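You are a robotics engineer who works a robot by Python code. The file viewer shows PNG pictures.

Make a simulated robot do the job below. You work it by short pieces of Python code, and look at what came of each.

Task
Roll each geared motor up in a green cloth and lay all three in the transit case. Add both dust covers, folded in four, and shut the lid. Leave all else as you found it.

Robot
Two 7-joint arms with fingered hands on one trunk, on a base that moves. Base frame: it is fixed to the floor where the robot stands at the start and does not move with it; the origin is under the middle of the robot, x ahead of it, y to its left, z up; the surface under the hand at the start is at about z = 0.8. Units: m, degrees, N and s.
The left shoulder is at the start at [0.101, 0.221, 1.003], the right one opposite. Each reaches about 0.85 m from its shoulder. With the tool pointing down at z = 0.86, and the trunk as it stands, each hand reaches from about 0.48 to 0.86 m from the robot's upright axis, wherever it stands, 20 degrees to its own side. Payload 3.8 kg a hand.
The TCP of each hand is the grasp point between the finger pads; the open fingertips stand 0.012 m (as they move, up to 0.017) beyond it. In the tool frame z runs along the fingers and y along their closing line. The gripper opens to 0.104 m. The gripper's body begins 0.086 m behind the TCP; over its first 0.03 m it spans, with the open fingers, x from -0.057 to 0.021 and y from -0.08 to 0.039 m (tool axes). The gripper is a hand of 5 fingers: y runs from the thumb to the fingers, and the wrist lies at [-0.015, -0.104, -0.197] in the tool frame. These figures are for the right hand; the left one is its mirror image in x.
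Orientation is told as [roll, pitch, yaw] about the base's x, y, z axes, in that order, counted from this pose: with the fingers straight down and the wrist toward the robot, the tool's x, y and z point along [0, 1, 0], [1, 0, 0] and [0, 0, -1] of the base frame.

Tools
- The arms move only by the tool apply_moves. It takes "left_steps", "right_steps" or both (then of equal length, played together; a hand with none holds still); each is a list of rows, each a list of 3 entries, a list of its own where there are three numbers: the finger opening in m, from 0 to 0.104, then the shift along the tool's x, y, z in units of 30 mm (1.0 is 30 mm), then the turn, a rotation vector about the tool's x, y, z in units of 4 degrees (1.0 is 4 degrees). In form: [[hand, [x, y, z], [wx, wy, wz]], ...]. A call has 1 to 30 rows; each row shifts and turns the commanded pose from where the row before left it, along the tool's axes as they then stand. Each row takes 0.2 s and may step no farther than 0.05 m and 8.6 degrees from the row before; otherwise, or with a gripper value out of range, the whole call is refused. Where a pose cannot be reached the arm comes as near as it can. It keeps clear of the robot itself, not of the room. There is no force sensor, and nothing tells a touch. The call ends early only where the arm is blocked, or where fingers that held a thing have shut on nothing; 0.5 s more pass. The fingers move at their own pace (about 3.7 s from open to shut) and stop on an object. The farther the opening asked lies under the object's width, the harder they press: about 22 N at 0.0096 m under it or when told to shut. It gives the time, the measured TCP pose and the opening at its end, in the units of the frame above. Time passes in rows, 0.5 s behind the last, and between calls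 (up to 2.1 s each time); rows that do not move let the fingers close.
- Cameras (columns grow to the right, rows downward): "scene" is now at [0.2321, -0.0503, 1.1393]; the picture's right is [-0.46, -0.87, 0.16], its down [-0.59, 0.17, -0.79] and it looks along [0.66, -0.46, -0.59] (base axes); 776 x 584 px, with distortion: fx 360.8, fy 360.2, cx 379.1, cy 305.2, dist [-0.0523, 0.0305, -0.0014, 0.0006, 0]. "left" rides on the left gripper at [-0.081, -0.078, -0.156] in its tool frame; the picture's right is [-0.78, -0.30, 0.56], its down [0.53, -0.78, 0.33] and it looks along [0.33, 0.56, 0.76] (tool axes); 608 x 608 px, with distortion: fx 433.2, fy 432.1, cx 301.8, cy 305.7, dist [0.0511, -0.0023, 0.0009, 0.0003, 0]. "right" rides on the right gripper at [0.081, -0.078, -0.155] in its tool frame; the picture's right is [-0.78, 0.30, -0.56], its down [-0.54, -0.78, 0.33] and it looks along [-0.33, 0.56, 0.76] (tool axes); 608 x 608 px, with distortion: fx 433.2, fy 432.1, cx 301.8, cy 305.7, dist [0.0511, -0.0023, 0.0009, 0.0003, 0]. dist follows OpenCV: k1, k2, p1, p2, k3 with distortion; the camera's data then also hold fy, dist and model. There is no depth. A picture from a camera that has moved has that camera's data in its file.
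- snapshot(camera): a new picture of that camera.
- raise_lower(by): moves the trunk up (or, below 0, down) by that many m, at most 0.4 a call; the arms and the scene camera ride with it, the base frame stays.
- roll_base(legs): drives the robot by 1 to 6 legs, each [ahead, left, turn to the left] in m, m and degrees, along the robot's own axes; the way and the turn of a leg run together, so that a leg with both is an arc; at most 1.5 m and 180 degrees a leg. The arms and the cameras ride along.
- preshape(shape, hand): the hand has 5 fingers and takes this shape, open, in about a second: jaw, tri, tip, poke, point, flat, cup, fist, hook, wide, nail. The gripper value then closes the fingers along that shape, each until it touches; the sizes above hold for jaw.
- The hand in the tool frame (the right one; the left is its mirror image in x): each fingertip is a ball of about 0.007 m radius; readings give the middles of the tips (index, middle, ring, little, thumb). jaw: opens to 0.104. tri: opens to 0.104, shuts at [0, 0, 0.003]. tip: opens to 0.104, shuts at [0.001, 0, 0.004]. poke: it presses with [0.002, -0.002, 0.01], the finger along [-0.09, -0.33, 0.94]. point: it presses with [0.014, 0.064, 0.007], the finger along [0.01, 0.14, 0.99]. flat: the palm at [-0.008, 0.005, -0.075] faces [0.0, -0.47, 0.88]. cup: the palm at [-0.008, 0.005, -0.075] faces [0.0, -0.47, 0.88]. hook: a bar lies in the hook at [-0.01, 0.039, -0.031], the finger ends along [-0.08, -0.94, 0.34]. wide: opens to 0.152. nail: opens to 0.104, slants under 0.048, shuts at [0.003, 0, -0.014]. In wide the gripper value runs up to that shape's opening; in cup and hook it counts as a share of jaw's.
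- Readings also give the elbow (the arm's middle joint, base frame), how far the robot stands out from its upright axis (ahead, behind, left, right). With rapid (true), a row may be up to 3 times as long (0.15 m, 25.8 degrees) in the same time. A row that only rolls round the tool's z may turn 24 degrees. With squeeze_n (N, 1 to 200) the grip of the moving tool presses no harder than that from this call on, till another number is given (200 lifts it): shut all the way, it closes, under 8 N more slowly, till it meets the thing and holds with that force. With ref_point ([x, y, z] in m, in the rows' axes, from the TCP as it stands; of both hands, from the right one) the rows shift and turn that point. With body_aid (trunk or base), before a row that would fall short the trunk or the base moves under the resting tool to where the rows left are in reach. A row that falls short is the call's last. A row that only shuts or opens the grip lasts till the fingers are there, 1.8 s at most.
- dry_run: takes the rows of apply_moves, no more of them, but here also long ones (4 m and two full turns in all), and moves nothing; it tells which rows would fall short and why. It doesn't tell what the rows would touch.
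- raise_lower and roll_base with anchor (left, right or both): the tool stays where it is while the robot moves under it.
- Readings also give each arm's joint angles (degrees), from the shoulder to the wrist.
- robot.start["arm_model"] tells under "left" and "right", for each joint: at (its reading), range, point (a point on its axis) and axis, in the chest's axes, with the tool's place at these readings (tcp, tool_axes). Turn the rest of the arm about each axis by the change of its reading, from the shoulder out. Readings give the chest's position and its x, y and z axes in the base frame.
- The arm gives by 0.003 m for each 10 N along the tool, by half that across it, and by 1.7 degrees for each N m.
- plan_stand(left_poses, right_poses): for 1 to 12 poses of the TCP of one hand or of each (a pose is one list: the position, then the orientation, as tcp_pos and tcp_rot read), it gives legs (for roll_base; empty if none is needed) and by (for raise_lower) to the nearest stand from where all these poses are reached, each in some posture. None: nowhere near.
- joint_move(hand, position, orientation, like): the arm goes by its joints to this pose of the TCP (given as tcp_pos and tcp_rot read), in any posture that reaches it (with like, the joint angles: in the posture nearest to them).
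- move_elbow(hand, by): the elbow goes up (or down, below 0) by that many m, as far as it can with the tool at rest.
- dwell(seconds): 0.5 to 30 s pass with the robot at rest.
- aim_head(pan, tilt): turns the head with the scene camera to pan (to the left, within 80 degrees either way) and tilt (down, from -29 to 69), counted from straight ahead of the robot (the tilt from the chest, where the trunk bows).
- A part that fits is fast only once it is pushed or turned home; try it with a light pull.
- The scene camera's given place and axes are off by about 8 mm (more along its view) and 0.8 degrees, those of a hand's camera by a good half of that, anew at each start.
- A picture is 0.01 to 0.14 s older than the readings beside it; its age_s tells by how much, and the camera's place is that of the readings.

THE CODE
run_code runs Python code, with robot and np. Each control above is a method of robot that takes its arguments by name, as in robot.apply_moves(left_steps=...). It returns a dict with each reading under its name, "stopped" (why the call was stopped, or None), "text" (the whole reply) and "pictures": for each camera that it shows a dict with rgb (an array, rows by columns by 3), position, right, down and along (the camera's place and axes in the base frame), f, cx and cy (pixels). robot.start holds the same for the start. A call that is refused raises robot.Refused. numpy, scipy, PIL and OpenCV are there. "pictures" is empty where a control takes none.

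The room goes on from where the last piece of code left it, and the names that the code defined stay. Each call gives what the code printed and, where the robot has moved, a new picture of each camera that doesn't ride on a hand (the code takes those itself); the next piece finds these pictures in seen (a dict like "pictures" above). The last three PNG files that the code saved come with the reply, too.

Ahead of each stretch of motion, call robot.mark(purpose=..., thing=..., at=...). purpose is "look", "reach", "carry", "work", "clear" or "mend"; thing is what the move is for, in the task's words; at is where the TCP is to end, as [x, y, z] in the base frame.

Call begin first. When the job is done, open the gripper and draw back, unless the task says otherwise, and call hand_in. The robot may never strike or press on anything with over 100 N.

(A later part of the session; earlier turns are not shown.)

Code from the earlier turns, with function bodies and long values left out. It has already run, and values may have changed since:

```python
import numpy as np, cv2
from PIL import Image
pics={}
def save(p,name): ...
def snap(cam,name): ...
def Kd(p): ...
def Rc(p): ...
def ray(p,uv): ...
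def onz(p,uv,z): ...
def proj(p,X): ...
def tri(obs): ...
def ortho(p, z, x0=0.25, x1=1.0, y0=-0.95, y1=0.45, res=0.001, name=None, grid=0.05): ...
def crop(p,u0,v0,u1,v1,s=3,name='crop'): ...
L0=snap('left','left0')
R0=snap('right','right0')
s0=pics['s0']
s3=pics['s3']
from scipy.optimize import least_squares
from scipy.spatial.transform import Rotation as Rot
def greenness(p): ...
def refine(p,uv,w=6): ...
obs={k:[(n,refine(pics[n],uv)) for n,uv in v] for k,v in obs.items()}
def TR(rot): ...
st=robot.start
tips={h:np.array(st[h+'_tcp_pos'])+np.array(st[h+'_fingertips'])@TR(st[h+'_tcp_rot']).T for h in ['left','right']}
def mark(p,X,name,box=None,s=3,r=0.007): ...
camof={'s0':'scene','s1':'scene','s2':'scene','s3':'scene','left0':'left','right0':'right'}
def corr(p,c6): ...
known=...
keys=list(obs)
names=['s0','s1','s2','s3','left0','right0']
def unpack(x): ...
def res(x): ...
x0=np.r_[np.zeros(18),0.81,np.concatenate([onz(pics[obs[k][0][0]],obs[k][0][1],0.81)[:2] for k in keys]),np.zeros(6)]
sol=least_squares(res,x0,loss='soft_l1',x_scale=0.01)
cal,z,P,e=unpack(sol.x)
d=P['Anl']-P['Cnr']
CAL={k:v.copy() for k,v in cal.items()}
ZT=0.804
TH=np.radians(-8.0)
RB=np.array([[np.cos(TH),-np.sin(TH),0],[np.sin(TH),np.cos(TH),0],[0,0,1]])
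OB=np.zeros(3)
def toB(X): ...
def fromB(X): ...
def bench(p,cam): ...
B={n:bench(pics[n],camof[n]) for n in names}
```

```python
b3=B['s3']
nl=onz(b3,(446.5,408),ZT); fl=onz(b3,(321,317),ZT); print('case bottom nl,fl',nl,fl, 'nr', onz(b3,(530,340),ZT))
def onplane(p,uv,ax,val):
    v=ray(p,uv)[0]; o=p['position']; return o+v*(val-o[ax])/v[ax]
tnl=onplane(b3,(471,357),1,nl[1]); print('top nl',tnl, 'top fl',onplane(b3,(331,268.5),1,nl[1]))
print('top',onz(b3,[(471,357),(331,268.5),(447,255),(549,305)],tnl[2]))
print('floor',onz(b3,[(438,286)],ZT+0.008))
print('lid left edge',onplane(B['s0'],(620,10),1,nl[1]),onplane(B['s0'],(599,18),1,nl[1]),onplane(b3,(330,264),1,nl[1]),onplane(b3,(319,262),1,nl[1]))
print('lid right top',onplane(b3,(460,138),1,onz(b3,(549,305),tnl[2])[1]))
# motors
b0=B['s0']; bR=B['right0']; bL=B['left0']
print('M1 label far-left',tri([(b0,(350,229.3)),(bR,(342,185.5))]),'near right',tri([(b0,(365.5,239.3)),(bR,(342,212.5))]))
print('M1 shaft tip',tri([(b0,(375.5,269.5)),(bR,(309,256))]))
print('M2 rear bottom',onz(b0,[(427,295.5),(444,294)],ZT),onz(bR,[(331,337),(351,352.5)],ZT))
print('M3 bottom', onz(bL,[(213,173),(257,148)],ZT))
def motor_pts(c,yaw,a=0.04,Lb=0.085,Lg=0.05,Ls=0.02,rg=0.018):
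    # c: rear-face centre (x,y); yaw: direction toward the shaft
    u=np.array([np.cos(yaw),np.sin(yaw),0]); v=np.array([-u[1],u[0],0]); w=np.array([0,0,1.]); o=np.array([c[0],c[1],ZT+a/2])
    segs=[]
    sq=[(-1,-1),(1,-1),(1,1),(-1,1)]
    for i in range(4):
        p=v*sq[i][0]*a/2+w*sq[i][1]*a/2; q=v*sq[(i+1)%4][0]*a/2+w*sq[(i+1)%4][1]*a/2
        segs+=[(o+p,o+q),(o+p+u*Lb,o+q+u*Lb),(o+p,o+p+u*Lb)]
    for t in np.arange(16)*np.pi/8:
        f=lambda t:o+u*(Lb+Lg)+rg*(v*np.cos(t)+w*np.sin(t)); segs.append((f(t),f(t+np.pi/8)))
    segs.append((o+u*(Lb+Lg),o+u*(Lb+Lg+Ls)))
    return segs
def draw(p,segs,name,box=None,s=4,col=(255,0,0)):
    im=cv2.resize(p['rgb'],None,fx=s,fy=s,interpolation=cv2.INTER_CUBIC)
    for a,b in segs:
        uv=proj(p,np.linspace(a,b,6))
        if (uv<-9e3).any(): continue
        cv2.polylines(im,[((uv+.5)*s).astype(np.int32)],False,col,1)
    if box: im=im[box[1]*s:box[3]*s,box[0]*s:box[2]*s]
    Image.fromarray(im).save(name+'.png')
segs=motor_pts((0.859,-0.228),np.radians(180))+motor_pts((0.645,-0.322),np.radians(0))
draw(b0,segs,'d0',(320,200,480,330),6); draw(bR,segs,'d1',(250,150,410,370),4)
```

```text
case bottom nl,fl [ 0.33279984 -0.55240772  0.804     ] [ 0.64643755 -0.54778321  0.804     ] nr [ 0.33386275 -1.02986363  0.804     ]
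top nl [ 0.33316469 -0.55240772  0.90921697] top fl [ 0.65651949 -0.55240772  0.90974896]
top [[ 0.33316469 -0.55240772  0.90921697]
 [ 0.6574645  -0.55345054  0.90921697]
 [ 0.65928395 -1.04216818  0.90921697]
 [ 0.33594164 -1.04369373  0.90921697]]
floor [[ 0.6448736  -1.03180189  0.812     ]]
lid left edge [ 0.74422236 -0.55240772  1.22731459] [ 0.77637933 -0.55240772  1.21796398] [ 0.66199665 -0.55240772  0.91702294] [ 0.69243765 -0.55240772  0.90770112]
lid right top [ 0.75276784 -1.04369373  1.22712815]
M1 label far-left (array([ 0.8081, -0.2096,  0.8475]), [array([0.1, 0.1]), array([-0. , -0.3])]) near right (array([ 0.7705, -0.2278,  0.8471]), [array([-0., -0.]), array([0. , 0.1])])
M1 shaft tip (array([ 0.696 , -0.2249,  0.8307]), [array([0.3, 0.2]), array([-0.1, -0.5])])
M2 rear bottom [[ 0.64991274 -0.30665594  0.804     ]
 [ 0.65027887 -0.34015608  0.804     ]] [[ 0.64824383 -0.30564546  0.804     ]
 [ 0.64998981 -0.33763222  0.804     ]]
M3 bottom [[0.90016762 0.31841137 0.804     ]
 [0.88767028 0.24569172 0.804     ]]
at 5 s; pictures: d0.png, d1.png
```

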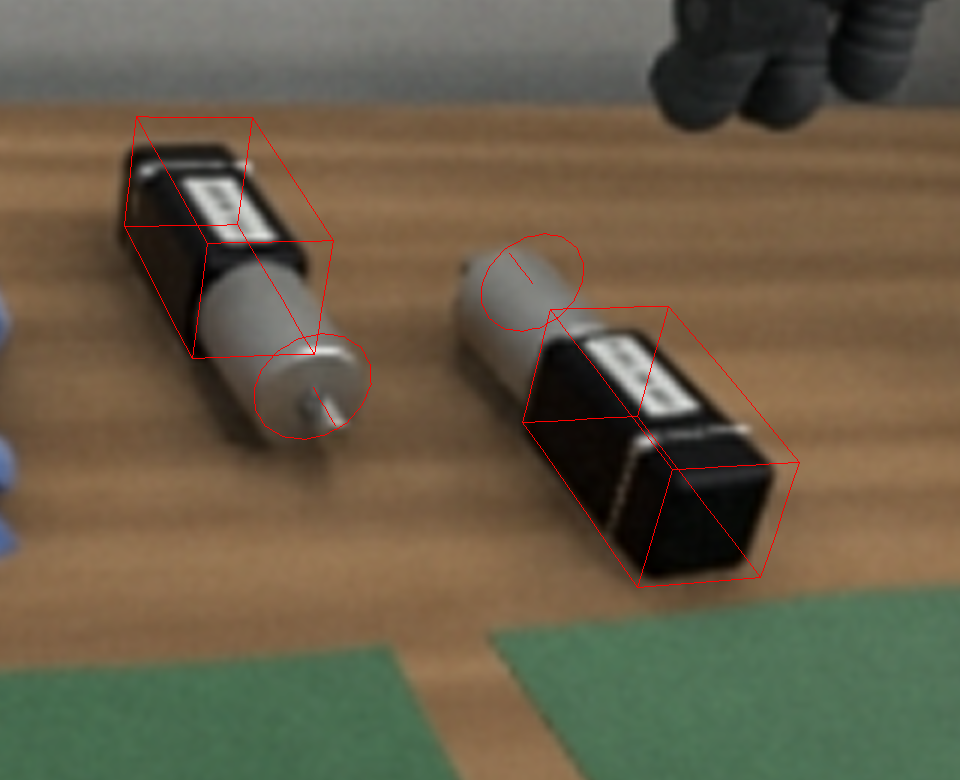

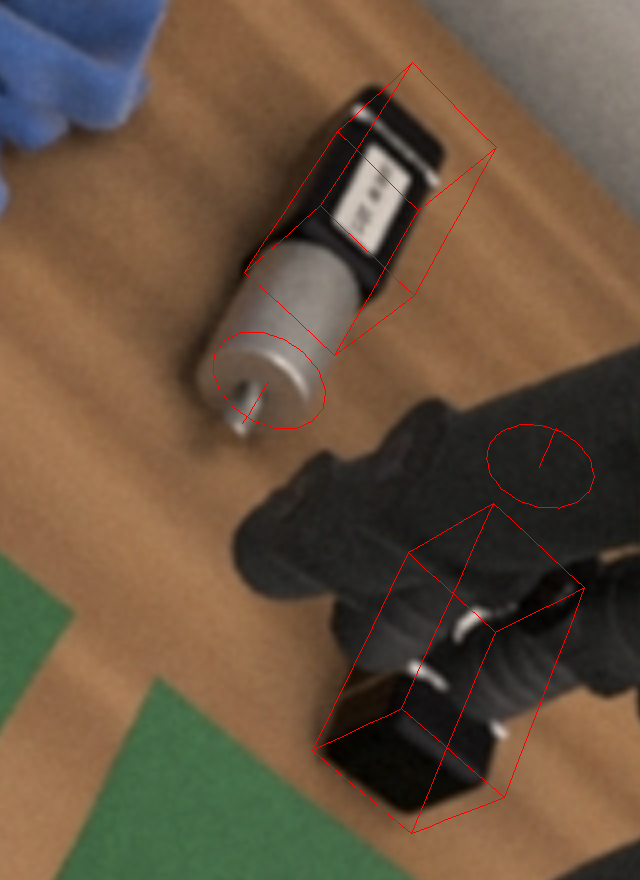

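```python
import time
print('poster br',tri([(b0,(403,172)),(bR,(483,181)),(B['s1'],(503,377))]))
print('poster bl',tri([(b0,(82,157)),(bL,(204,30)),(B['s2'],(499,123))]))
AM=robot.start['arm_model']
def fk(h,q,chest):
    m=AM[h]; R=np.eye(3); t=np.zeros(3); pts=[]; axs=[]
    for i in range(7):
        a=np.array(m['axis'][i]); a=a/np.linalg.norm(a); p=np.array(m['point'][i])
        pts.append(R@p+t); axs.append(R@a)
        th=np.radians(q[i]-m['at'][i]); K=np.array([[0,-a[2],a[1]],[a[2],0,-a[0]],[-a[1],a[0],0]])
        Ri=np.eye(3)+np.sin(th)*K+(1-np.cos(th))*K@K
        t=t+R@(p-Ri@p); R=R@Ri
    cp,cR=chest
    return cp+cR@(R@np.array(m['tcp'])+t), cR@R@np.array(m['tool_axes']).T, cp+np.array(pts)@cR.T, np.array(axs)@cR.T
def chest_of(r): return np.array(r['chest position']), np.array(r['chest axes']).T
ch0=chest_of(robot.start)
for h in ['left','right']:
    p,R,pts,_=fk(h,robot.start[h+'_joint angles'],ch0); print(p.round(4),pts.round(3))
def ik(h,pos,R,chest,q0,iters=60):
    rng=np.array(AM[h]['range']); q=np.array(q0,float); mid=rng.mean(1); half=(rng[:,1]-rng[:,0])/2
    for it in range(iters):
        p,Rr,pts,axs=fk(h,q,chest)
        er=np.r_[pos-p,0.2*Rot.from_matrix(R@Rr.T).as_rotvec()]
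        J=np.vstack([np.cross(axs,p-pts).T,0.2*axs.T])
        Jp=J.T@np.linalg.inv(J@J.T+1e-4*np.eye(6))
        u=(q-mid)/half; g=-0.15*u**5*(it<iters-10)
        dq=Jp@er+(np.eye(7)-Jp@J)@g
        dq*=min(1,0.3/np.abs(dq).max())
        q=np.clip(q+np.degrees(dq),rng[:,0]+1,rng[:,1]-1)
    p,Rr,pts,_=fk(h,q,chest)
    return q,np.linalg.norm(pos-p),np.degrees(Rot.from_matrix(R@Rr.T).magnitude()),np.min(np.minimum(q-rng[:,0],rng[:,1]-q)),pts
segs=motor_pts((0.922,0.318),np.radians(-99),a=0.038,Lb=0.08,Lg=0.05,Ls=0.018,rg=0.0175)
draw(bL,segs,'d0',(170,70,330,200),6); draw(b0,segs,'d1',(0,170,160,270),6)
segs=motor_pts((0.846,-0.222),np.radians(181),a=0.038,Lb=0.08,Lg=0.05,Ls=0.018,rg=0.0175)+motor_pts((0.648,-0.323),np.radians(4),a=0.038,Lb=0.08,Lg=0.05,Ls=0.018,rg=0.0175)
draw(b0,segs,'d2',(320,200,480,330),6)
```

```text
poster br (array([ 0.9598, -0.366 ,  0.909 ]), [array([ 0.1, -0. ]), array([ 0.1, -0.2]), array([-0. ,  0.1])])
poster bl (array([0.9622, 0.2208, 0.9075]), [array([ 0.3, -0.5]), array([1.5, 0.7]), array([-0.6, -0.4])])
[0.5221 0.0821 0.9669] [[0.101 0.152 1.003]
 [0.101 0.221 1.003]
 [0.165 0.28  1.015]
 [0.331 0.396 1.056]
 [0.377 0.306 1.097]
 [0.418 0.097 1.164]
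 [0.451 0.097 1.12 ]]
[ 0.4132 -0.2623  1.0218] [[ 0.101 -0.152  1.003]
 [ 0.101 -0.221  1.003]
 [ 0.094 -0.306  1.026]
 [ 0.1   -0.499  1.097]
 [ 0.176 -0.44   1.149]
 [ 0.309 -0.276  1.219]
 [ 0.342 -0.276  1.175]]
at 5 s; pictures: d0.png, d1.png, d2.png
```

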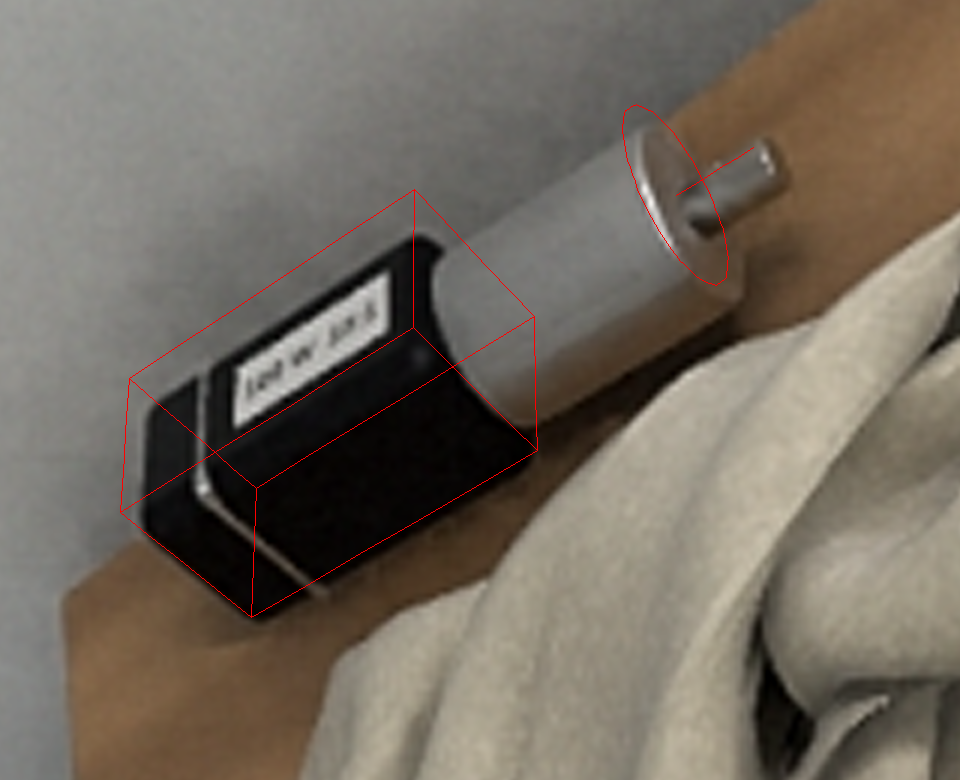

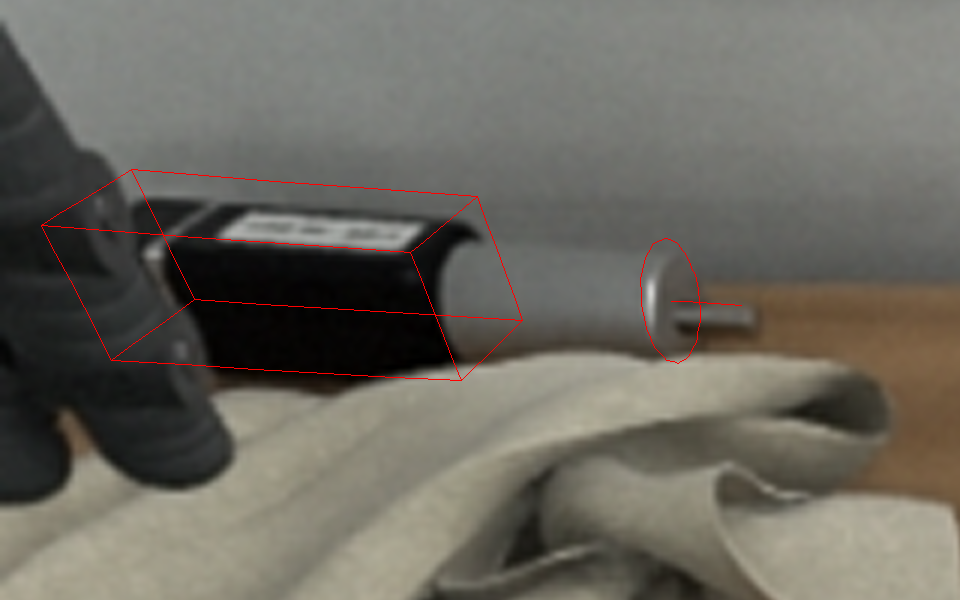

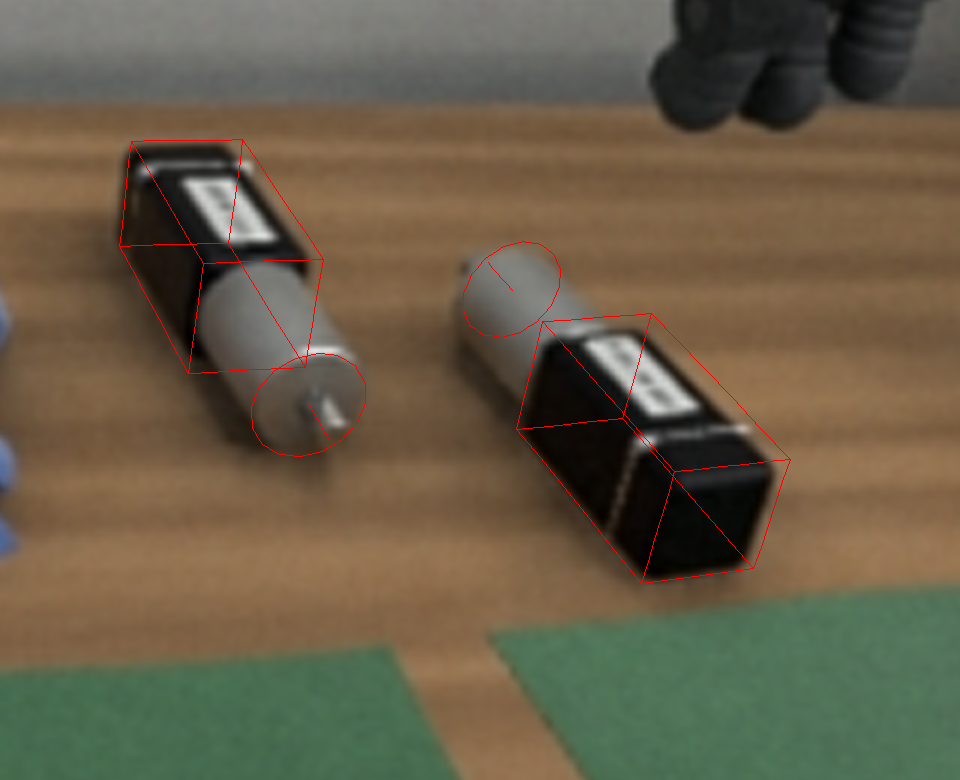

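```python
def ORI(yaw=0,pitch=0,roll=0):
    # pitch>0: fingers point forward (about the tool's x); roll>0: fingers point to the left (about the closing line); then yaw
    R0_=np.array([[0,1,0],[1,0,0],[0,0,-1.]]).T
    return Rot.from_euler('z',yaw,degrees=True).as_matrix()@Rot.from_euler('x',roll,degrees=True).as_matrix()@Rot.from_euler('y',-pitch,degrees=True).as_matrix()@R0_
def rpy(R):
    R0_=np.array([[0,1,0],[1,0,0],[0,0,-1.]]).T
    return Rot.from_matrix(R@R0_.T).as_euler('xyz',degrees=True)
qR=robot.start['right_joint angles']; qL=robot.start['left_joint angles']
def tryik(h,pos,R,ch,q0=None):
    q,ep,er,mg,pts=ik(h,np.array(pos,float),R,ch,q0 if q0 is not None else (qR if h=='right' else qL))
    return f"{'OK ' if ep<.002 and er<1 else 'NO '} m{mg:3.0f} q{np.round(q).astype(int)} elb{pts[3].round(2)}"
for x in (0.40,0.45,0.5,0.6,0.7,0.8,0.85):
    print(x,tryik('right',[x,-0.1,0.815],ORI(20),ch0),'|',tryik('right',[x,0,0.835],ORI(0,40),ch0))
print('motor picks')
for x in (0.65,0.7,0.75,0.8):
  for yaw,roll in ((90,0),(90,-15),(-90,0),(-90,20)):
    print(x,yaw,roll,tryik('right',[x,0.05,0.825],ORI(yaw,0,roll),ch0))
for pose in ([0.9,0.22,0.825,0,0,0],[0.9,0.22,0.825,0,-15,0],[0.35,0.1,0.815,0,0,-20]):
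    r=robot.plan_stand(left_poses=[pose]); print(r['text'])
```

```text
0.4 NO  m  1 q[-20 124  45 143  64 -55  81] elb[ 0.23 -0.45  1.13] | NO  m  1 q[ -65  146   68  143    9 -114  118] elb[ 0.36 -0.36  1.02]
0.45 OK  m  3 q[-26 127  48 141  65 -52  76] elb[ 0.25 -0.44  1.13] | NO  m  1 q[ -65  146   69  143    8 -114  114] elb[ 0.36 -0.36  1.02]
0.5 OK  m 13 q[-31 131  50 131  68 -49  69] elb[ 0.27 -0.43  1.12] | NO  m  1 q[ -65  146   70  136    8 -107  111] elb[ 0.36 -0.36  1.02]
0.6 OK  m  9 q[-41 138  55 108  77 -45  54] elb[ 0.31 -0.4   1.11] | NO  m  1 q[-65 146  71 120   8 -89 107] elb[ 0.36 -0.36  1.02]
0.7 NO  m  1 q[-54 146  66  81  87 -46  34] elb[ 0.35 -0.36  1.07] | NO  m  1 q[-65 146  72 101   9 -73 104] elb[ 0.36 -0.36  1.02]
0.8 NO  m  1 q[-65 146  79  50  92 -50  13] elb[ 0.36 -0.36  1.03] | NO  m  1 q[-65 146  73  81  11 -59 101] elb[ 0.36 -0.36  1.02]
0.85 NO  m  1 q[-65 146  78  33 100 -50   3] elb[ 0.36 -0.36  1.03] | NO  m  1 q[-65 146  73  70  12 -53 101] elb[ 0.36 -0.36  1.02]
motor picks
0.65 90 0 NO  m  1 q[-65 146  84  62 125 -63 -52] elb[ 0.36 -0.36  1.03]
0.65 90 -15 NO  m  1 q[-63 146  81  76 114 -49 -48] elb[ 0.36 -0.36  1.03]
0.65 -90 0 NO  m  1 q[ -63  146   80   66   89 -114  159] elb[ 0.36 -0.36  1.03]
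0.65 -90 20 NO  m  1 q[ -65  146   82   79   73 -114  171] elb[ 0.36 -0.36  1.03]
0.7 90 0 NO  m  1 q[-65 146  83  50 129 -66 -58] elb[ 0.36 -0.36  1.03]
0.7 90 -15 NO  m  1 q[-65 146  83  63 117 -52 -56] elb[ 0.36 -0.36  1.03]
0.7 -90 0 NO  m  1 q[ -64  146   79   58   86 -114  153] elb[ 0.36 -0.36  1.03]
0.7 -90 20 NO  m  1 q[ -65  146   82   71   71 -114  168] elb[ 0.36 -0.36  1.03]
0.75 90 0 NO  m  1 q[-65 146  83  38 131 -70 -64] elb[ 0.36 -0.36  1.03]
0.75 90 -15 NO  m  1 q[-65 146  83  51 122 -55 -64] elb[ 0.36 -0.36  1.03]
0.75 -90 0 NO  m  1 q[ -65  146   79   49   84 -114  149] elb[ 0.36 -0.36  1.03]
0.75 -90 20 NO  m  1 q[ -65  146   81   63   69 -113  163] elb[ 0.36 -0.36  1.03]
0.8 90 0 NO  m  1 q[-65 146  82  33 132 -71 -66] elb[ 0.36 -0.36  1.03]
0.8 90 -15 NO  m  1 q[-65 146  82  40 126 -58 -70] elb[ 0.36 -0.36  1.03]
0.8 -90 0 NO  m  1 q[ -65  146   79   41   83 -114  145] elb[ 0.36 -0.36  1.03]
0.8 -90 20 NO  m  1 q[ -65  146   81   55   68 -110  159] elb[ 0.36 -0.36  1.03]
legs: [[0.15, 0.0, 0.0], [0.0, 0.0, -15.0]]
by: 0.0
legs: [[0.15, 0.0, 0.0]]
by: 0.0
legs: []
by: 0.2
at 5 s; pictures: scene
```

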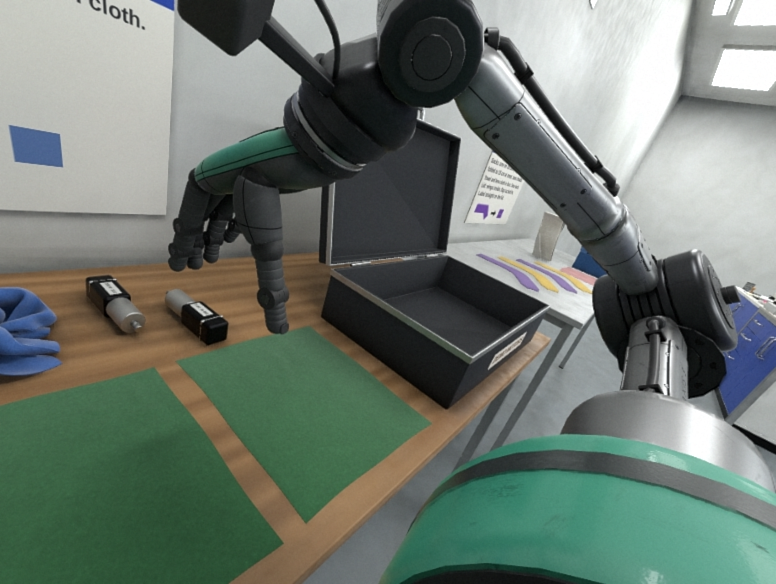

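```python
robot.mark(purpose='reach',thing='geared motor and green cloth',at=[0.522,0.082,0.966])
t0=time.time()
r=robot.raise_lower(by=0.2,anchor='both'); print(r['text'])
r=robot.aim_head(pan=0,tilt=52); ST=r
p=snap('scene','s4'); print(p['position'],p['along'],time.time()-t0)
```

```text
time_s: 8.2
left_tcp_pos: [0.5219, 0.0821, 0.9653]
left_tcp_rot: [-0.2, 0.0, 0.4]
left_width: 0.1036
left_shape: jaw
left_fingertips: [[-0.006, 0.0583, 0.0022], [0.0115, 0.0592, 0.0038], [0.0281, 0.0603, 0.0011], [0.0437, 0.0573, -0.0183], [0.0004, -0.0589, 0.0019]]
left_joint angles: [89.1, 40.5, -95.2, 108.3, 47.9, -71.8, 76.9]
left_elbow: [0.2692, 0.388, 1.2041]
right_tcp_pos: [0.414, -0.2627, 1.0208]
right_tcp_rot: [-0.2, 0.0, 0.0]
right_width: 0.1036
right_shape: jaw
right_fingertips: [[0.006, 0.0579, 0.0026], [-0.0113, 0.0589, 0.0038], [-0.0281, 0.0594, 0.0003], [-0.0423, 0.0564, -0.0189], [0.0, -0.0594, 0.0015]]
right_joint angles: [-12.0, 107.4, 10.2, 136.7, 62.2, -53.3, 65.8]
right_elbow: [0.0819, -0.4981, 1.3068]
trunk travel left (down, up): [-0.302, 0.155]
robot x, y, heading: [0.0043, 0.0007, 0.0]
stands out: [0.6, 0.32, 0.45, 0.58]
chest position: [-0.0106, -0.0001, 1.2291]
chest axes: [[0.9978, 0.0001, -0.066], [0.0, 1.0, 0.0001], [0.066, -0.0001, 0.9978]]
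head pan, tilt: [-59.9, 15.0]
[ 1.0840e-01 -2.0000e-04  1.3403e+00] [ 5.621e-01 -6.000e-04 -8.271e-01] 7.706414222717285
at 10 s; pictures: scene, s4.png
```

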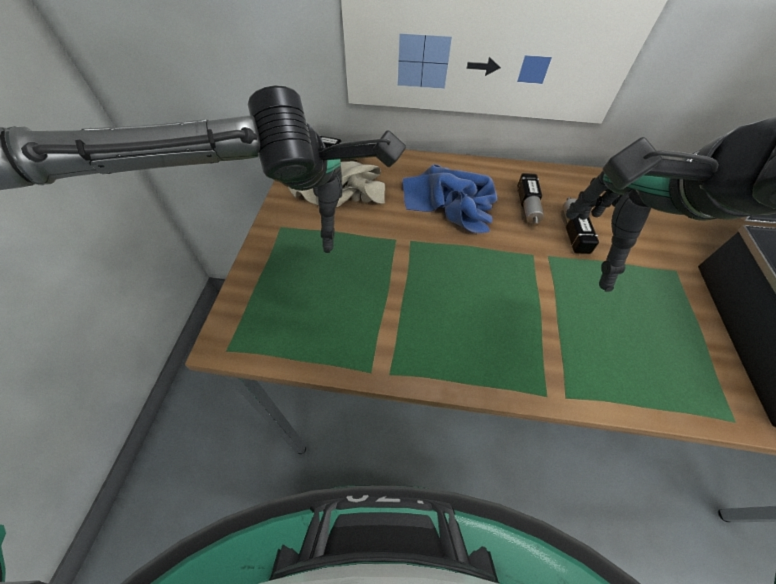

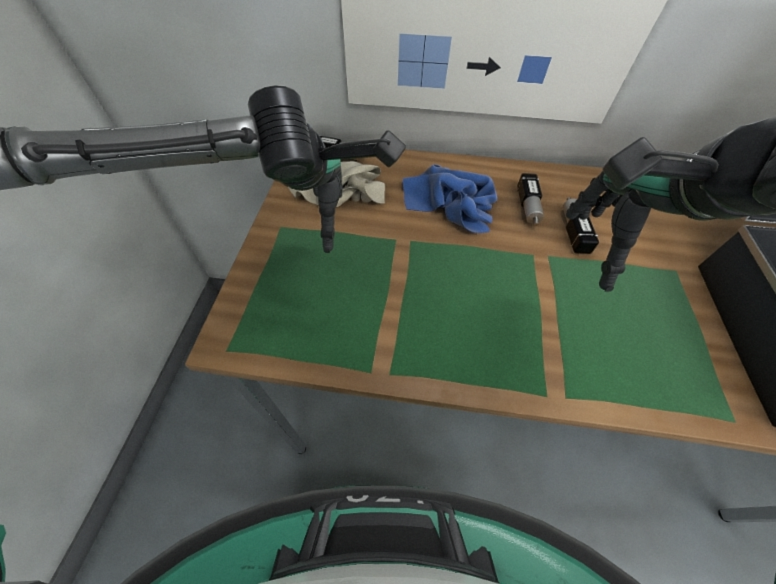

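```python
s4=pics['s4']; camof['s4']='scene'
add={'Afl':(279,228),'Afr':(396,239),'Bfl':(411,241),'Bfr':(533,254),'Cfl':(549,256),'Cfr':(676,270),'Cnr':(736,422),'Cnl':(566,398),'Bnr':(546,396),'Bnl':(391,374),'Anr':(372,372),'Anl':(226,351)}
for k,uv in add.items(): obs[k].append(('s4',refine(s4,uv,5)))
names.append('s4')
sol=least_squares(res,sol.x,loss='soft_l1',x_scale=0.01); cal,z,P,e=unpack(sol.x)
print('z',z,'sd',np.sqrt(np.linalg.inv(sol.jac.T@sol.jac)[18,18]),'cost',sol.cost)
for c in cal: print(c,cal[c][:3].round(4),np.degrees(cal[c][3:]).round(2))
print(e.round(4))
for k in keys: print(k,toB(P[k]).round(4))
for c in 'ABC': print(c,[round(np.linalg.norm(P[c+a]-P[c+b]),4) for a,b in (('fl','fr'),('nl','nr'),('fl','nl'),('fr','nr'))])
def rows_from(p0,R0_,poses):
    rows=[]; p=np.array(p0,float); R=R0_
    for (p1,R1,g) in poses:
        rows.append([float(g),list(map(float,R.T@(np.array(p1)-p)/0.03)),list(map(float,np.degrees(Rot.from_matrix(R.T@R1).as_rotvec())/4))]); p=np.array(p1,float); R=R1
    return rows
for tgt,R in (([0.3,0.0,0.7],ORI(-90,0,0)),([0.1,0.0,0.7],ORI(-90,0,0)),([0.1,0.0,0.65],ORI(-90,30,0))):
    rows=rows_from(ST['left_tcp_pos'],TR(ST['left_tcp_rot']),[([0.4,0.0,0.75],R,0.1),(tgt,R,0.1)])
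    print(robot.dry_run(left_steps=rows)['text'])
```

```text
z 0.8055237556125693 sd 0.0024265782880936258 cost 10.509621778698191
scene [ 0.0011  0.0004 -0.0119] [-0.56 -0.54 -0.52]
left [-0.0008  0.0009  0.0045] [0.05 0.29 0.05]
right [ 0.0014 -0.0007 -0.0017] [ 0.48 -0.15  0.64]
[[ 0.0002 -0.0011 -0.0039]
 [-0.001   0.0012  0.0002]]
Afl [0.6258 0.3087 0.8055]
Afr [0.6242 0.0592 0.8055]
Bfl [0.6259 0.0297 0.8055]
Bfr [ 0.6256 -0.2191  0.8055]
Cfl [ 0.6267 -0.2487  0.8055]
Cfr [ 0.6254 -0.4976  0.8055]
Cnr [ 0.3278 -0.494   0.8055]
Cnl [ 0.3292 -0.2455  0.8055]
Bnr [ 0.3276 -0.2159  0.8055]
Bnl [0.3286 0.033  0.8055]
Anr [0.3268 0.0626 0.8055]
Anl [0.3283 0.3108 0.8055]
A [np.float64(0.2495), np.float64(0.2482), np.float64(0.2976), np.float64(0.2975)]
B [np.float64(0.2488), np.float64(0.2489), np.float64(0.2973), np.float64(0.298)]
C [np.float64(0.2489), np.float64(0.2485), np.float64(0.2975), np.float64(0.2976)]
every row is in reach
left fingertips at the last pose, as now bent (base frame): [[0.293, -0.057, 0.698], [0.31, -0.058, 0.697], [0.327, -0.06, 0.701], [0.342, -0.057, 0.72], [0.299, 0.06, 0.699]]
left hand would fall short: row 2 (row 2: the arm would meet the robot's body; short by 0.086 m and 0.0 degrees; no clear posture reaches the last pose from here; it does with the base -0.1 m ahead and 0.0 to the left; with body_aid the robot looks for a place from which the rows are in reach)
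left fingertips at the last pose, as now bent (base frame): [[0.093, -0.057, 0.698], [0.11, -0.058, 0.697], [0.127, -0.059, 0.701], [0.142, -0.056, 0.72], [0.099, 0.06, 0.699]]
left hand would fall short: row 2 (row 2: the arm would meet the robot's body; short by 0.095 m and 0.0 degrees; no clear posture reaches the last pose from here; it does with the base -0.1 m ahead and 0.0 to the left; with body_aid the robot looks for a place from which the rows are in reach)
left fingertips at the last pose, as now bent (base frame): [[0.093, -0.05, 0.677], [0.11, -0.052, 0.677], [0.127, -0.051, 0.681], [0.142, -0.039, 0.696], [0.099, 0.051, 0.62]]
at 10 s; pictures: scene
```

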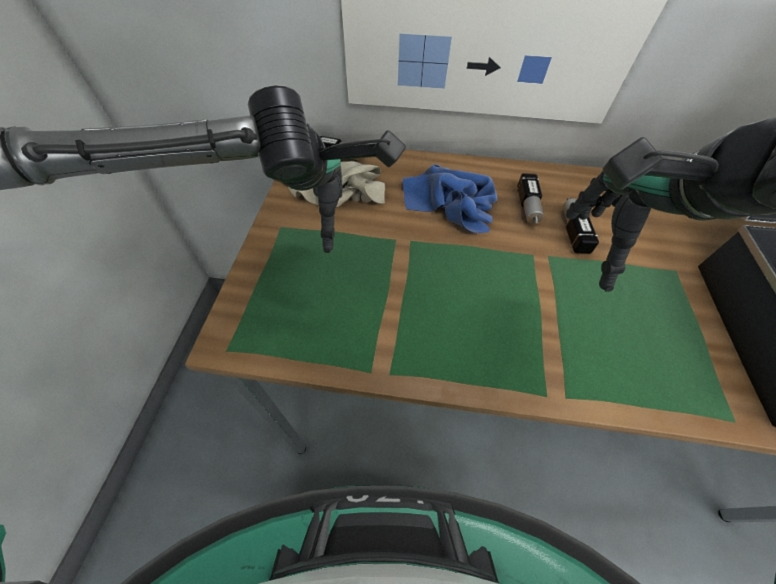

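```python
import re
for y in (0.0,0.1):
  for z in (0.62,0.68,0.74,0.78,0.84):
    R=ORI(-90,0,-50)
    rows=rows_from(ST['left_tcp_pos'],TR(ST['left_tcp_rot']),[([0.35,y,z+0.05],R,0.0),([0.3,y,z],R,0.0),([-0.1,y,z],R,0.0)])
    t=robot.dry_run(left_steps=rows)['text']; print(y,z,R[:,2].round(2),t.split('\n')[0][:170])
```

```text
0.0 0.62 [-0.77 -0.   -0.64] left hand would fall short: row 1, 2, 3 (row 1: the arm is stretched; short by 0.037 m and 10.0 degrees; no clear posture reaches the last pose from here; it does with th
0.0 0.68 [-0.77 -0.   -0.64] left hand would fall short: row 3 (row 3: the arm would meet the robot's body; short by 0.278 m and 0.0 degrees; no clear posture reaches the last pose from here; it does
0.0 0.74 [-0.77 -0.   -0.64] left hand would fall short: row 3 (row 3: the arm would meet the robot's body; short by 0.278 m and 0.0 degrees; no clear posture reaches the last pose from here; it does
0.0 0.78 [-0.77 -0.   -0.64] left hand would fall short: row 3 (row 3: the arm would meet the robot's body; short by 0.269 m and 0.0 degrees; no clear posture reaches the last pose from here; it does
0.0 0.84 [-0.77 -0.   -0.64] left hand would fall short: row 3 (row 3: the arm would meet the robot's body; short by 0.061 m and 0.0 degrees; no clear posture reaches the last pose from here; it does
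0.1 0.62 [-0.77 -0.   -0.64] left hand would fall short: row 1, 2, 3 (row 1: the arm is stretched; short by 0.029 m and 8.0 degrees; no clear posture reaches the last pose from here; it does with the
0.1 0.68 [-0.77 -0.   -0.64] left hand would fall short: row 3 (row 3: the arm would meet the robot's body; short by 0.278 m and 0.0 degrees; no clear posture reaches the last pose from here; it does
0.1 0.74 [-0.77 -0.   -0.64] left hand would fall short: row 3 (row 3: the arm would meet the robot's body; short by 0.278 m and 0.0 degrees; no clear posture reaches the last pose from here; it does
0.1 0.78 [-0.77 -0.   -0.64] left hand would fall short: row 3 (row 3: the arm would meet the robot's body; short by 0.269 m and 0.0 degrees; no clear posture reaches the last pose from here; it does
0.1 0.84 [-0.77 -0.   -0.64] left hand would fall short: row 3 (row 3: the arm would meet the robot's body; short by 0.125 m and 0.0 degrees; no clear posture reaches the last pose from here; it does
at 10 s; pictures: scene
```

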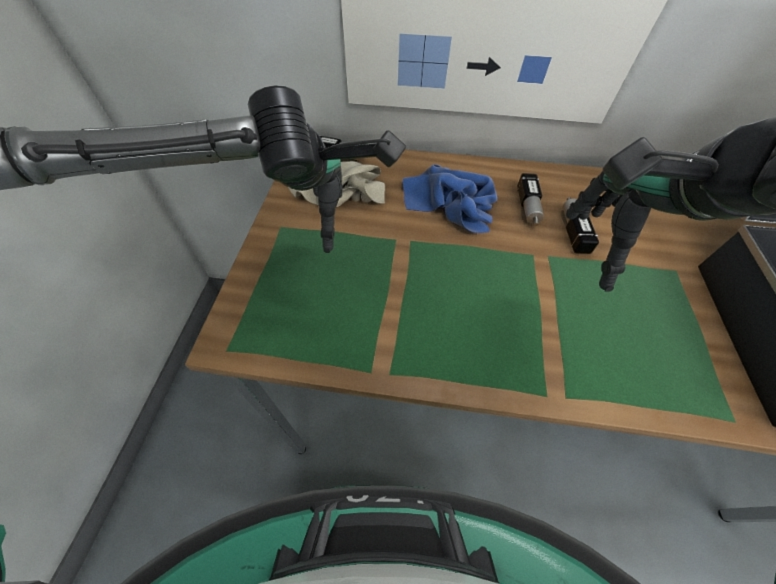

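```python
CAL={k:v.copy() for k,v in cal.items()}; ZT=0.803
def chest_at(by,bx=0,by_=0,hd=0):
    pit=np.radians(np.interp(by,[-0.1,0,0.2,0.355],[26,18.8,3.8,0]))
    c=np.array([-0.03+0.291*np.sin(pit),0,0.740+by+0.291*np.cos(pit)]); R=Rot.from_euler('y',pit).as_matrix()
    Z=Rot.from_euler('z',hd,degrees=True).as_matrix()
    return Z@c+[bx,by_,0],Z@R
QN={'left':np.array([60,35,-70,90,40,-30,70.]),'right':np.array([60,35,-70,90,40,-30,70.])}
def ik2(h,pos,R,ch,q0=None,wn=0.002):
    rng=np.array(AM[h]['range']); mid=rng.mean(1); half=(rng[:,1]-rng[:,0])/2
    def f(q):
        p,Rr,_,_=fk(h,q,ch); u=(q-mid)/half
        return np.r_[pos-p,0.2*Rot.from_matrix(R@Rr.T).as_rotvec(),wn*u**3]
    def J(q):
        p,Rr,pts,axs=fk(h,q,ch); u=(q-mid)/half
        return np.vstack([-np.radians(1)*np.cross(axs,p-pts).T,-np.radians(1)*0.2*axs.T,np.diag(wn*3*u**2/half)])
    s=least_squares(f,np.clip(QN[h] if q0 is None else q0,rng[:,0]+2,rng[:,1]-2),jac=J,bounds=(rng[:,0]+1,rng[:,1]-1),max_nfev=40)
    q=s.x; p,Rr,pts,_=fk(h,q,ch)
    return q,np.linalg.norm(pos-p),np.degrees(Rot.from_matrix(R@Rr.T).magnitude()),np.min(np.minimum(q-rng[:,0],rng[:,1]-q)),pts
def tryik(h,pos,R,ch,q0=None,full=True):
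    q,ep,er,mg,pts=ik2(h,np.array(pos,float),R,ch,q0)
    ok=ep<.002 and er<1
    if not full: return f"{mg:3.0f}" if ok else '  -'
    return f"{'OK ' if ok else 'NO '} m{mg:3.0f} q{np.round(q).astype(int)} elb{pts[3].round(2)}"
poses=[('M3 t10','left',[.905,.27,.825],ORI(-9,10)),('M3 t20','left',[.905,.27,.825],ORI(-9,20)),
('M1 r0','right',[.79,-.222,.825],ORI(90,0,0)),('M1 r-20','right',[.79,-.222,.825],ORI(90,0,-20)),('M1 t20r-20','right',[.79,-.222,.825],ORI(90,15,-20)),('M1 -90 r20','right',[.79,-.222,.825],ORI(-90,0,20)),
('M2 r0','right',[.70,-.32,.825],ORI(94,0,0)),('M2 r-20','right',[.70,-.32,.825],ORI(94,0,-20)),
('plA','left',[.455,.2,.825],ORI(0,10)),('plB','right',[.455,-.095,.825],ORI(0,0,-20)),('plC','right',[.455,-.374,.825],ORI(0,0,-20))]
print([p[0] for p in poses])
for by in (0.0,0.1,0.2):
  for bx in (-0.1,0.0,0.05,0.1):
    ch=chest_at(by,bx,-0.03,0)
    print(by,bx,[tryik(h,p,R,ch,full=False) for n,h,p,R in poses])
print('rolling')
for by in (0.0,0.1,0.2):
  for bx in (-0.15,-0.1,-0.05,0.0,0.05):
    ch=chest_at(by,bx,0,0)
    print(by,bx,[tryik('right',p,R,ch,full=False) for p,R in (([.35,-.1,.815],ORI(20)),([.35,-.1,.9],ORI(20)),([.5,-.1,.83],ORI(20,-20)),([.43,0,.83],ORI(0,40)),([.43,0,.83],ORI(0,20)),([.6,0,.86],ORI(0,20)),([.6,0,.825],ORI(0,0)))])
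```

```text
['M3 t10', 'M3 t20', 'M1 r0', 'M1 r-20', 'M1 t20r-20', 'M1 -90 r20', 'M2 r0', 'M2 r-20', 'plA', 'plB', 'plC']
0.0 -0.1 ['  -', '  -', '  -', '  -', '  -', '  -', '  -', '  -', ' 14', ' 23', ' 23']
0.0 0.0 ['  -', '  -', '  -', '  -', '  -', ' 17', '  -', ' 32', '  -', ' 16', '  2']
0.0 0.05 ['  -', ' 36', '  -', ' 38', ' 33', ' 16', ' 19', ' 37', '  -', '  8', '  -']
0.0 0.1 [' 51', ' 62', ' 23', ' 45', ' 40', ' 14', ' 23', ' 40', '  -', '  1', '  -']
0.1 -0.1 ['  -', '  -', '  -', '  -', '  -', '  -', '  -', '  -', ' 26', ' 27', ' 34']
0.1 0.0 ['  -', '  -', '  -', '  -', '  -', '  -', '  -', ' 14', '  6', ' 22', ' 13']
0.1 0.05 ['  -', '  -', '  -', '  -', '  -', ' 23', '  -', ' 43', '  -', ' 17', '  3']
0.1 0.1 ['  -', ' 35', '  -', ' 49', ' 32', ' 17', ' 27', ' 50', '  -', ' 10', '  -']
0.2 -0.1 ['  -', '  -', '  -', '  -', '  -', '  -', '  -', '  -', ' 46', ' 34', ' 53']
0.2 0.0 ['  -', '  -', '  -', '  -', '  -', '  -', '  -', '  -', ' 25', ' 23', ' 31']
0.2 0.05 ['  -', '  -', '  -', '  -', '  -', '  -', '  -', '  -', ' 17', ' 18', ' 22']
0.2 0.1 ['  -', '  -', '  -', '  -', '  -', '  -', '  -', ' 44', ' 10', ' 10', ' 13']
rolling
0.0 -0.15 [' 13', ' 16', ' 23', ' 22', ' 23', ' 38', ' 30']
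0.0 -0.1 ['  3', '  6', ' 31', ' 14', ' 15', ' 37', ' 37']
0.0 -0.05 ['  -', '  -', ' 33', '  7', ' 10', ' 30', ' 28']
0.0 0.0 ['  -', '  -', ' 30', '  1', '  3', ' 22', ' 26']
0.0 0.05 ['  -', '  -', ' 19', '  -', '  -', ' 17', ' 32']
0.1 -0.15 [' 24', ' 21', ' 42', ' 38', ' 36', ' 32', ' 12']
0.1 -0.1 [' 14', ' 10', ' 42', ' 30', ' 30', ' 38', ' 31']
0.1 -0.05 ['  5', '  1', ' 41', ' 23', ' 21', ' 42', ' 39']
0.1 0.0 ['  -', '  -', ' 39', ' 17', ' 14', ' 35', ' 40']
0.1 0.05 ['  -', '  -', ' 28', ' 12', '  8', ' 29', ' 36']
0.2 -0.15 [' 43', ' 34', '  -', ' 39', ' 39', '  -', '  -']
0.2 -0.1 [' 33', ' 23', ' 40', ' 42', ' 44', ' 27', '  -']
0.2 -0.05 [' 23', ' 14', ' 48', ' 45', ' 40', ' 35', ' 26']
0.2 0.0 [' 15', '  5', ' 46', ' 38', ' 33', ' 40', ' 35']
0.2 0.05 ['  8', '  -', ' 44', ' 33', ' 26', ' 43', ' 41']
at 10 s; pictures: none, as the robot has not moved
```

```python
from scipy.interpolate import CubicHermiteSpline, PchipInterpolator
from scipy.spatial.transform import Slerp
print('leg',onz(bench(s4,'scene'),[(303,452),(724,516)],0.0))
CMD={}; GR={'left':0.104,'right':0.104}
def meas(h,r=None):
    r=r or ST; return np.array(r[h+'_tcp_pos'],float),TR(r[h+'_tcp_rot'])
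def sync(r,hands=('left','right')):
    global ST; ST=r
    for h in hands: CMD[h]=meas(h,r)
sync(ST)
def cur(h): return toB(CMD[h][0]),RB.T@CMD[h][1]
def W(p=None,R=None,g=None,n=None): return dict(p=p,R=R,g=g,n=n)
def fill(h,wps):
    p,R=cur(h); g=GR[h]; out=[(p,R,g,0)]
    for w in wps:
        p1=np.array(w['p'],float) if w['p'] is not None else p; R1=w['R'] if w['R'] is not None else R; g1=w['g'] if w['g'] is not None else g
        n=w['n'] or max(1,int(np.ceil(max(np.linalg.norm(p1-p)/0.028,np.degrees(Rot.from_matrix(R.T@R1).magnitude())/6.5))))
        out.append((p1,R1,g1,n)); p,R,g=p1,R1,g1
    return out
def herm(t,y,ease):
    y=np.array(y); 
    d=PchipInterpolator(t,y).derivative()(t)
    d[0]=ease*(y[1]-y[0])/(t[1]-t[0]); d[-1]=ease*(y[-1]-y[-2])/(t[-1]-t[-2])
    return CubicHermiteSpline(t,y,d)
def sample(K,ns,ease=0.5):
    t=np.r_[0,np.cumsum(ns)].astype(float); tt=np.arange(1,t[-1]+1)
    P=herm(t,[k[0] for k in K],ease)(tt)
    Rs=Slerp(t,Rot.from_matrix([k[1] for k in K]))(tt).as_matrix()
    G=np.interp(tt,t,[k[2] for k in K])
    return [(P[i],Rs[i],G[i]) for i in range(len(tt))]
def plan(left=None,right=None,ease=0.5):
    Ks={h:fill(h,w) for h,w in (('left',left),('right',right)) if w is not None}
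    ns=np.max([[k[3] for k in K[1:]] for K in Ks.values()],axis=0)
    for it in range(30):
        S={h:sample(K,ns,ease) for h,K in Ks.items()}; bad=set(); seg=np.repeat(np.arange(len(ns)),ns)
        for h,s in S.items():
            p,R=cur(h)
            for i,(p1,R1,g) in enumerate(s):
                if np.linalg.norm(p1-p)>0.047 or np.degrees(Rot.from_matrix(R.T@R1).magnitude())>8.3: bad.add(seg[i])
                p,R=p1,R1
        if not bad: break
        for b in bad: ns[b]+=1
    return S
def torows(h,s): return rows_from(*CMD[h],[(fromB(p),RB@R,min(max(g,0),0.104)) for p,R,g in s])
def status(r=None):
    r=r or ST
    for h in ('left','right'):
        p,R=meas(h,r); pc,Rc_=CMD[h]
        print(h,'B',toB(p).round(4),'err',((p-pc)@RB*1000).round(1),'ang',round(np.degrees(Rot.from_matrix(R@Rc_.T).magnitude()),1),'w',r[h+'_width'],'q',np.round(r[h+'_joint angles']).astype(int),'elb',toB(r[h+'_elbow']).round(2))
    print('t',r['time_s'],'stopped',r['stopped'])
def run(S,dry=False,quiet=False,**kw):
    global ST
    n=len(next(iter(S.values())))
    if dry:
        for i in range(0,1):
            step=int(np.ceil(n/30)); idx=list(range(step-1,n,step)); idx[-1]=n-1
            print(n,'rows:',robot.dry_run(**{h+'_steps':torows(h,[s[j] for j in idx]) for h,s in S.items()})['text'].split('fingertips')[0][:600])
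        return
    k=int(np.ceil(n/30)); cuts=np.linspace(0,n,k+1).round().astype(int)
    for a,b in zip(cuts[:-1],cuts[1:]):
        r=robot.apply_moves(**{h+'_steps':torows(h,s[a:b]) for h,s in S.items()},**kw); ST=r
        for h,s in S.items(): CMD[h]=(fromB(s[b-1][0]),RB@s[b-1][1]); GR[h]=s[b-1][2]
        if r['stopped'] or 'short' in r['text']:
            print('!!',r['stopped'],[l for l in r['text'].split('\n') if 'short' in l]); status(); sync(r,list(S)); raise RuntimeError('stopped')
    if not quiet: status()
    return r
def go(left=None,right=None,dry=False,ease=0.5,**kw): return run(plan(left,right,ease),dry=dry,**kw)
def mk(purpose,thing,at): robot.mark(purpose=purpose,thing=thing,at=[float(v) for v in fromB(at)])
def stand():
    x,y,hd=ST['robot x, y, heading']; return toB([x,y,0])[:2],hd-np.degrees(np.arctan2(RB[1,0],RB[0,0]))
def leg_to(x,y,hd=0,frm=None):
    p,h0=frm or stand(); d=np.array([x,y])-p; dh=hd-h0; a=np.radians(h0); t=np.radians(dh)
    dl=np.array([[np.cos(a),np.sin(a)],[-np.sin(a),np.cos(a)]])@d
    if abs(t)>1e-4: dl=np.linalg.solve(np.array([[np.sin(t),-(1-np.cos(t))],[1-np.cos(t),np.sin(t)]])/t,dl)
    return [float(dl[0]),float(dl[1]),float(dh)]
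def drive(x,y,hd=0,**kw):
    r=robot.roll_base(legs=[leg_to(x,y,hd)],**kw); sync(r); print('stand',stand(),r['stopped'],r['time_s']); return r
def look(cam,name):
    p=snap(cam,name); B[name]=bench(p,cam); camof[name]=cam; return B[name]
print(stand(),leg_to(0.085,-0.06))
mk('reach','geared motor',[0.54,-0.26,1.02])
r=drive(0.085,-0.06); status()
b=look('scene','s5'); ortho(b,ZT+0.002,name='o0',res=0.00125)
```

```text
leg [[ 0.32398886  0.3253696   0.        ]
 [ 0.33461368 -1.08576233  0.        ]]
(array([0.00416073, 0.00129163]), np.float64(8.0)) [0.07642892905692542, -0.06683566921810169, -8.0]
stand (array([ 0.07742078, -0.05940322]), np.float64(-0.1999999999999993)) None 11.8
left B [0.6015 0.0192 0.9667] err [0. 0. 0.] ang 0.0 w 0.1036 q [ 89  40 -95 108  48 -72  77] elb [0.35 0.33 1.2 ]
right B [ 0.4918 -0.3245  1.022 ] err [0. 0. 0.] ang 0.0 w 0.1036 q [-12 107  10 137  62 -53  66] elb [ 0.16 -0.56  1.31]
t 11.8 stopped None
at 12 s; pictures: scene, s5.png, o0.png
```

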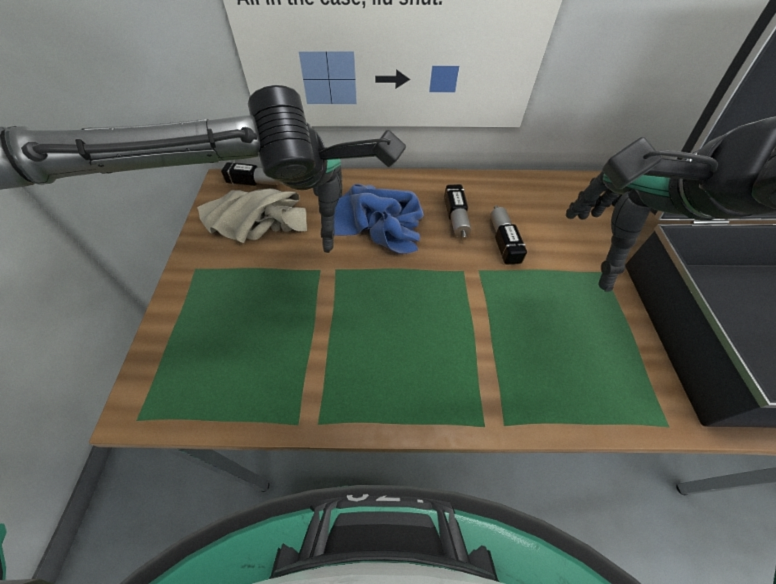

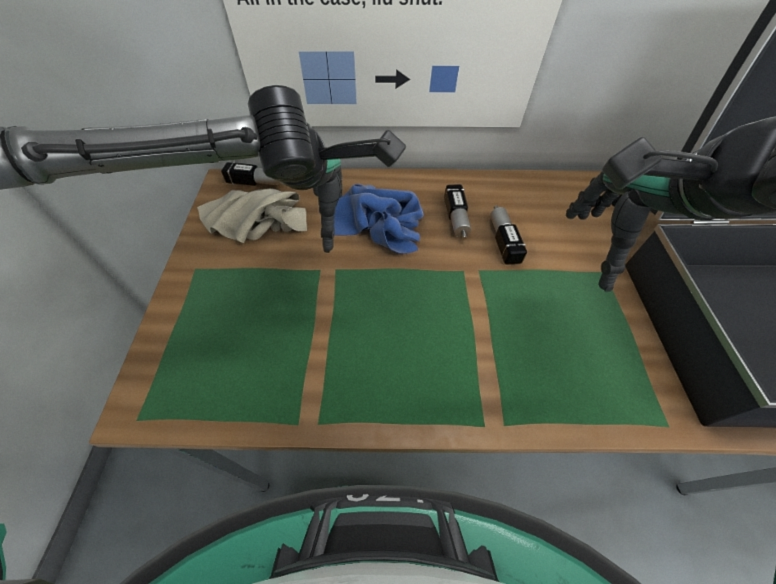

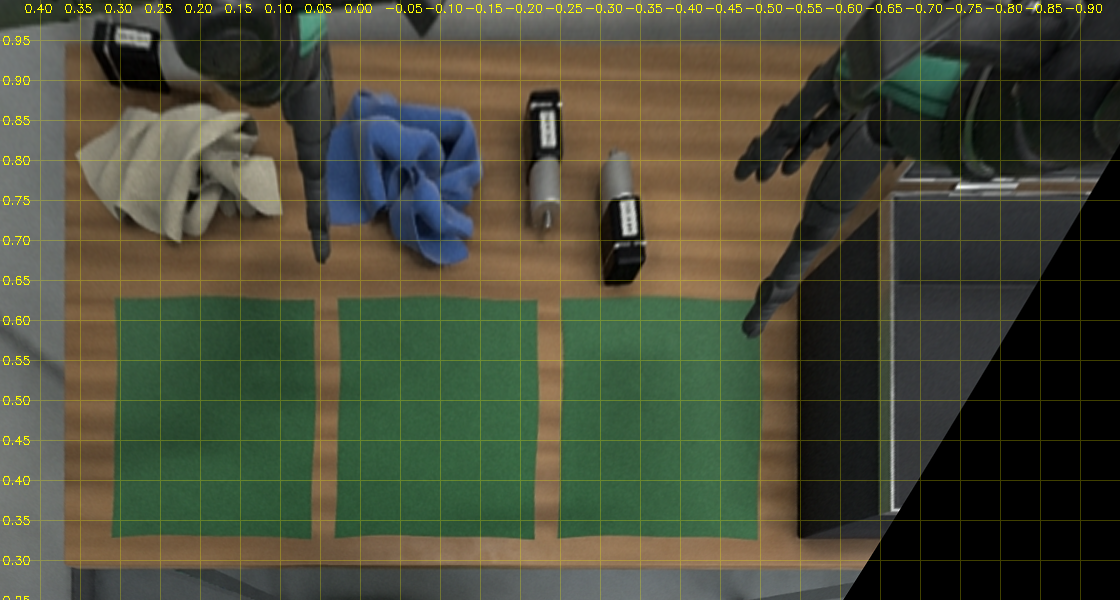

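```python
LM={k:toB(P[k]) for k in keys}
def reloc(b,pairs,apply=True):
    # pairs: (bench point, pixel); finds the small planar shift of the camera in the bench frame
    global RB,OB
    c=b['position']
    def mv(x):
        Z=Rot.from_euler('z',x[2]).as_matrix(); q=dict(b); q['position']=c+[x[0],x[1],0]
        for k in ('right','down','along'): q[k]=Z@b[k]
        return q
    s=least_squares(lambda x:np.concatenate([proj(mv(x),X)-uv for X,uv in pairs]),np.zeros(3),loss='soft_l1',x_scale=0.01)
    print('reloc mm',(s.x[:2]*1000).round(1),'deg',np.degrees(s.x[2]).round(2),'res',s.fun.round(1))
    if apply:
        Z=Rot.from_euler('z',s.x[2]).as_matrix(); cw=fromB(c)
        RB=RB@Z.T; OB=cw-RB@(c+[s.x[0],s.x[1],0]); b.update(mv(s.x))
b=B['s5']
reloc(b,[(LM[k],refine(b,proj(b,LM[k]),5)) for k in keys])
def gcorner(b,uv,w=4):
    g=cv2.GaussianBlur(cv2.cvtColor(b['rgb'],cv2.COLOR_RGB2GRAY).astype(np.float32),(0,0),0.7); c=np.array([[uv]],np.float32)
    cv2.cornerSubPix(g,c,(w,w),(-1,-1),(3,40,0.01)); return c[0,0].astype(float)
MO=dict(a=0.036,Lb=0.078,Lg=0.05,Ls=0.018,rg=0.017)
segs=motor_pts((0.848,-0.221),np.radians(181),**MO)+motor_pts((0.646,-0.322),np.radians(4),**MO)
draw(b,segs,'d0',(420,170,560,280),7)
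draw(b,motor_pts((0.918,0.317),np.radians(-99),**MO),'d1',(190,140,330,250),7)
ch=chest_of(ST); chB=(toB(ch[0]),RB.T@ch[1])
for roll in (-15,-20,-25):
  for z in (0.9,0.822): print(roll,z,tryik('right',[.693,-.319,z],ORI(94,0,roll),chB))
  for z in (0.9,0.826): print(roll,z,tryik('right',[.461,-.35,z],ORI(0,0,roll),chB))
```

```text
reloc mm [0.4 0.7] deg 0.13 res [-0.4  0.1  0.4  0.2 -0.2  0.1  0.3 -0.1 -0.4 -0.   3.2  0.3 -0.4 -0.4
 -0.3 -0.1  0.2  0.  -0.3 -0.1  0.2  0.1  0.1 -0. ]
-15 0.9 OK  m 40 q[ 65  36 -53  49  98 -75 -99] elb[ 0.34 -0.43  1.12]
-15 0.822 OK  m 31 q[  64   29  -58   33  103  -70 -111] elb[ 0.35 -0.4   1.11]
-15 0.9 OK  m  7 q[ 33  80 -56 137  24 -72  62] elb[ 0.16 -0.57  1.17]
-15 0.826 OK  m 16 q[ 25  73 -59 128  12 -67  65] elb[ 0.16 -0.55  1.13]
-20 0.9 OK  m 45 q[  73   44  -78   56  119  -62 -103] elb[ 0.33 -0.46  1.15]
-20 0.822 OK  m 41 q[  63   35  -66   43  111  -62 -111] elb[ 0.33 -0.43  1.11]
-20 0.9 OK  m  7 q[ 39  77 -63 137  20 -79  61] elb[ 0.17 -0.56  1.16]
-20 0.826 OK  m 16 q[ 23  69 -57 128   8 -74  62] elb[ 0.16 -0.55  1.11]
-25 0.9 OK  m 49 q[  68   47  -72   63  115  -57 -103] elb[ 0.31 -0.48  1.14]
-25 0.822 OK  m 47 q[  76   41 -100   51  -37   48   59] elb[ 0.33 -0.45  1.15]
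-25 0.9 OK  m  7 q[ 43  74 -68 137  17 -85  60] elb[ 0.19 -0.55  1.15]
-25 0.826 OK  m 17 q[ 21  65 -56 127   4 -80  58] elb[ 0.17 -0.54  1.09]
at 12 s; pictures: d0.png, d1.png
```

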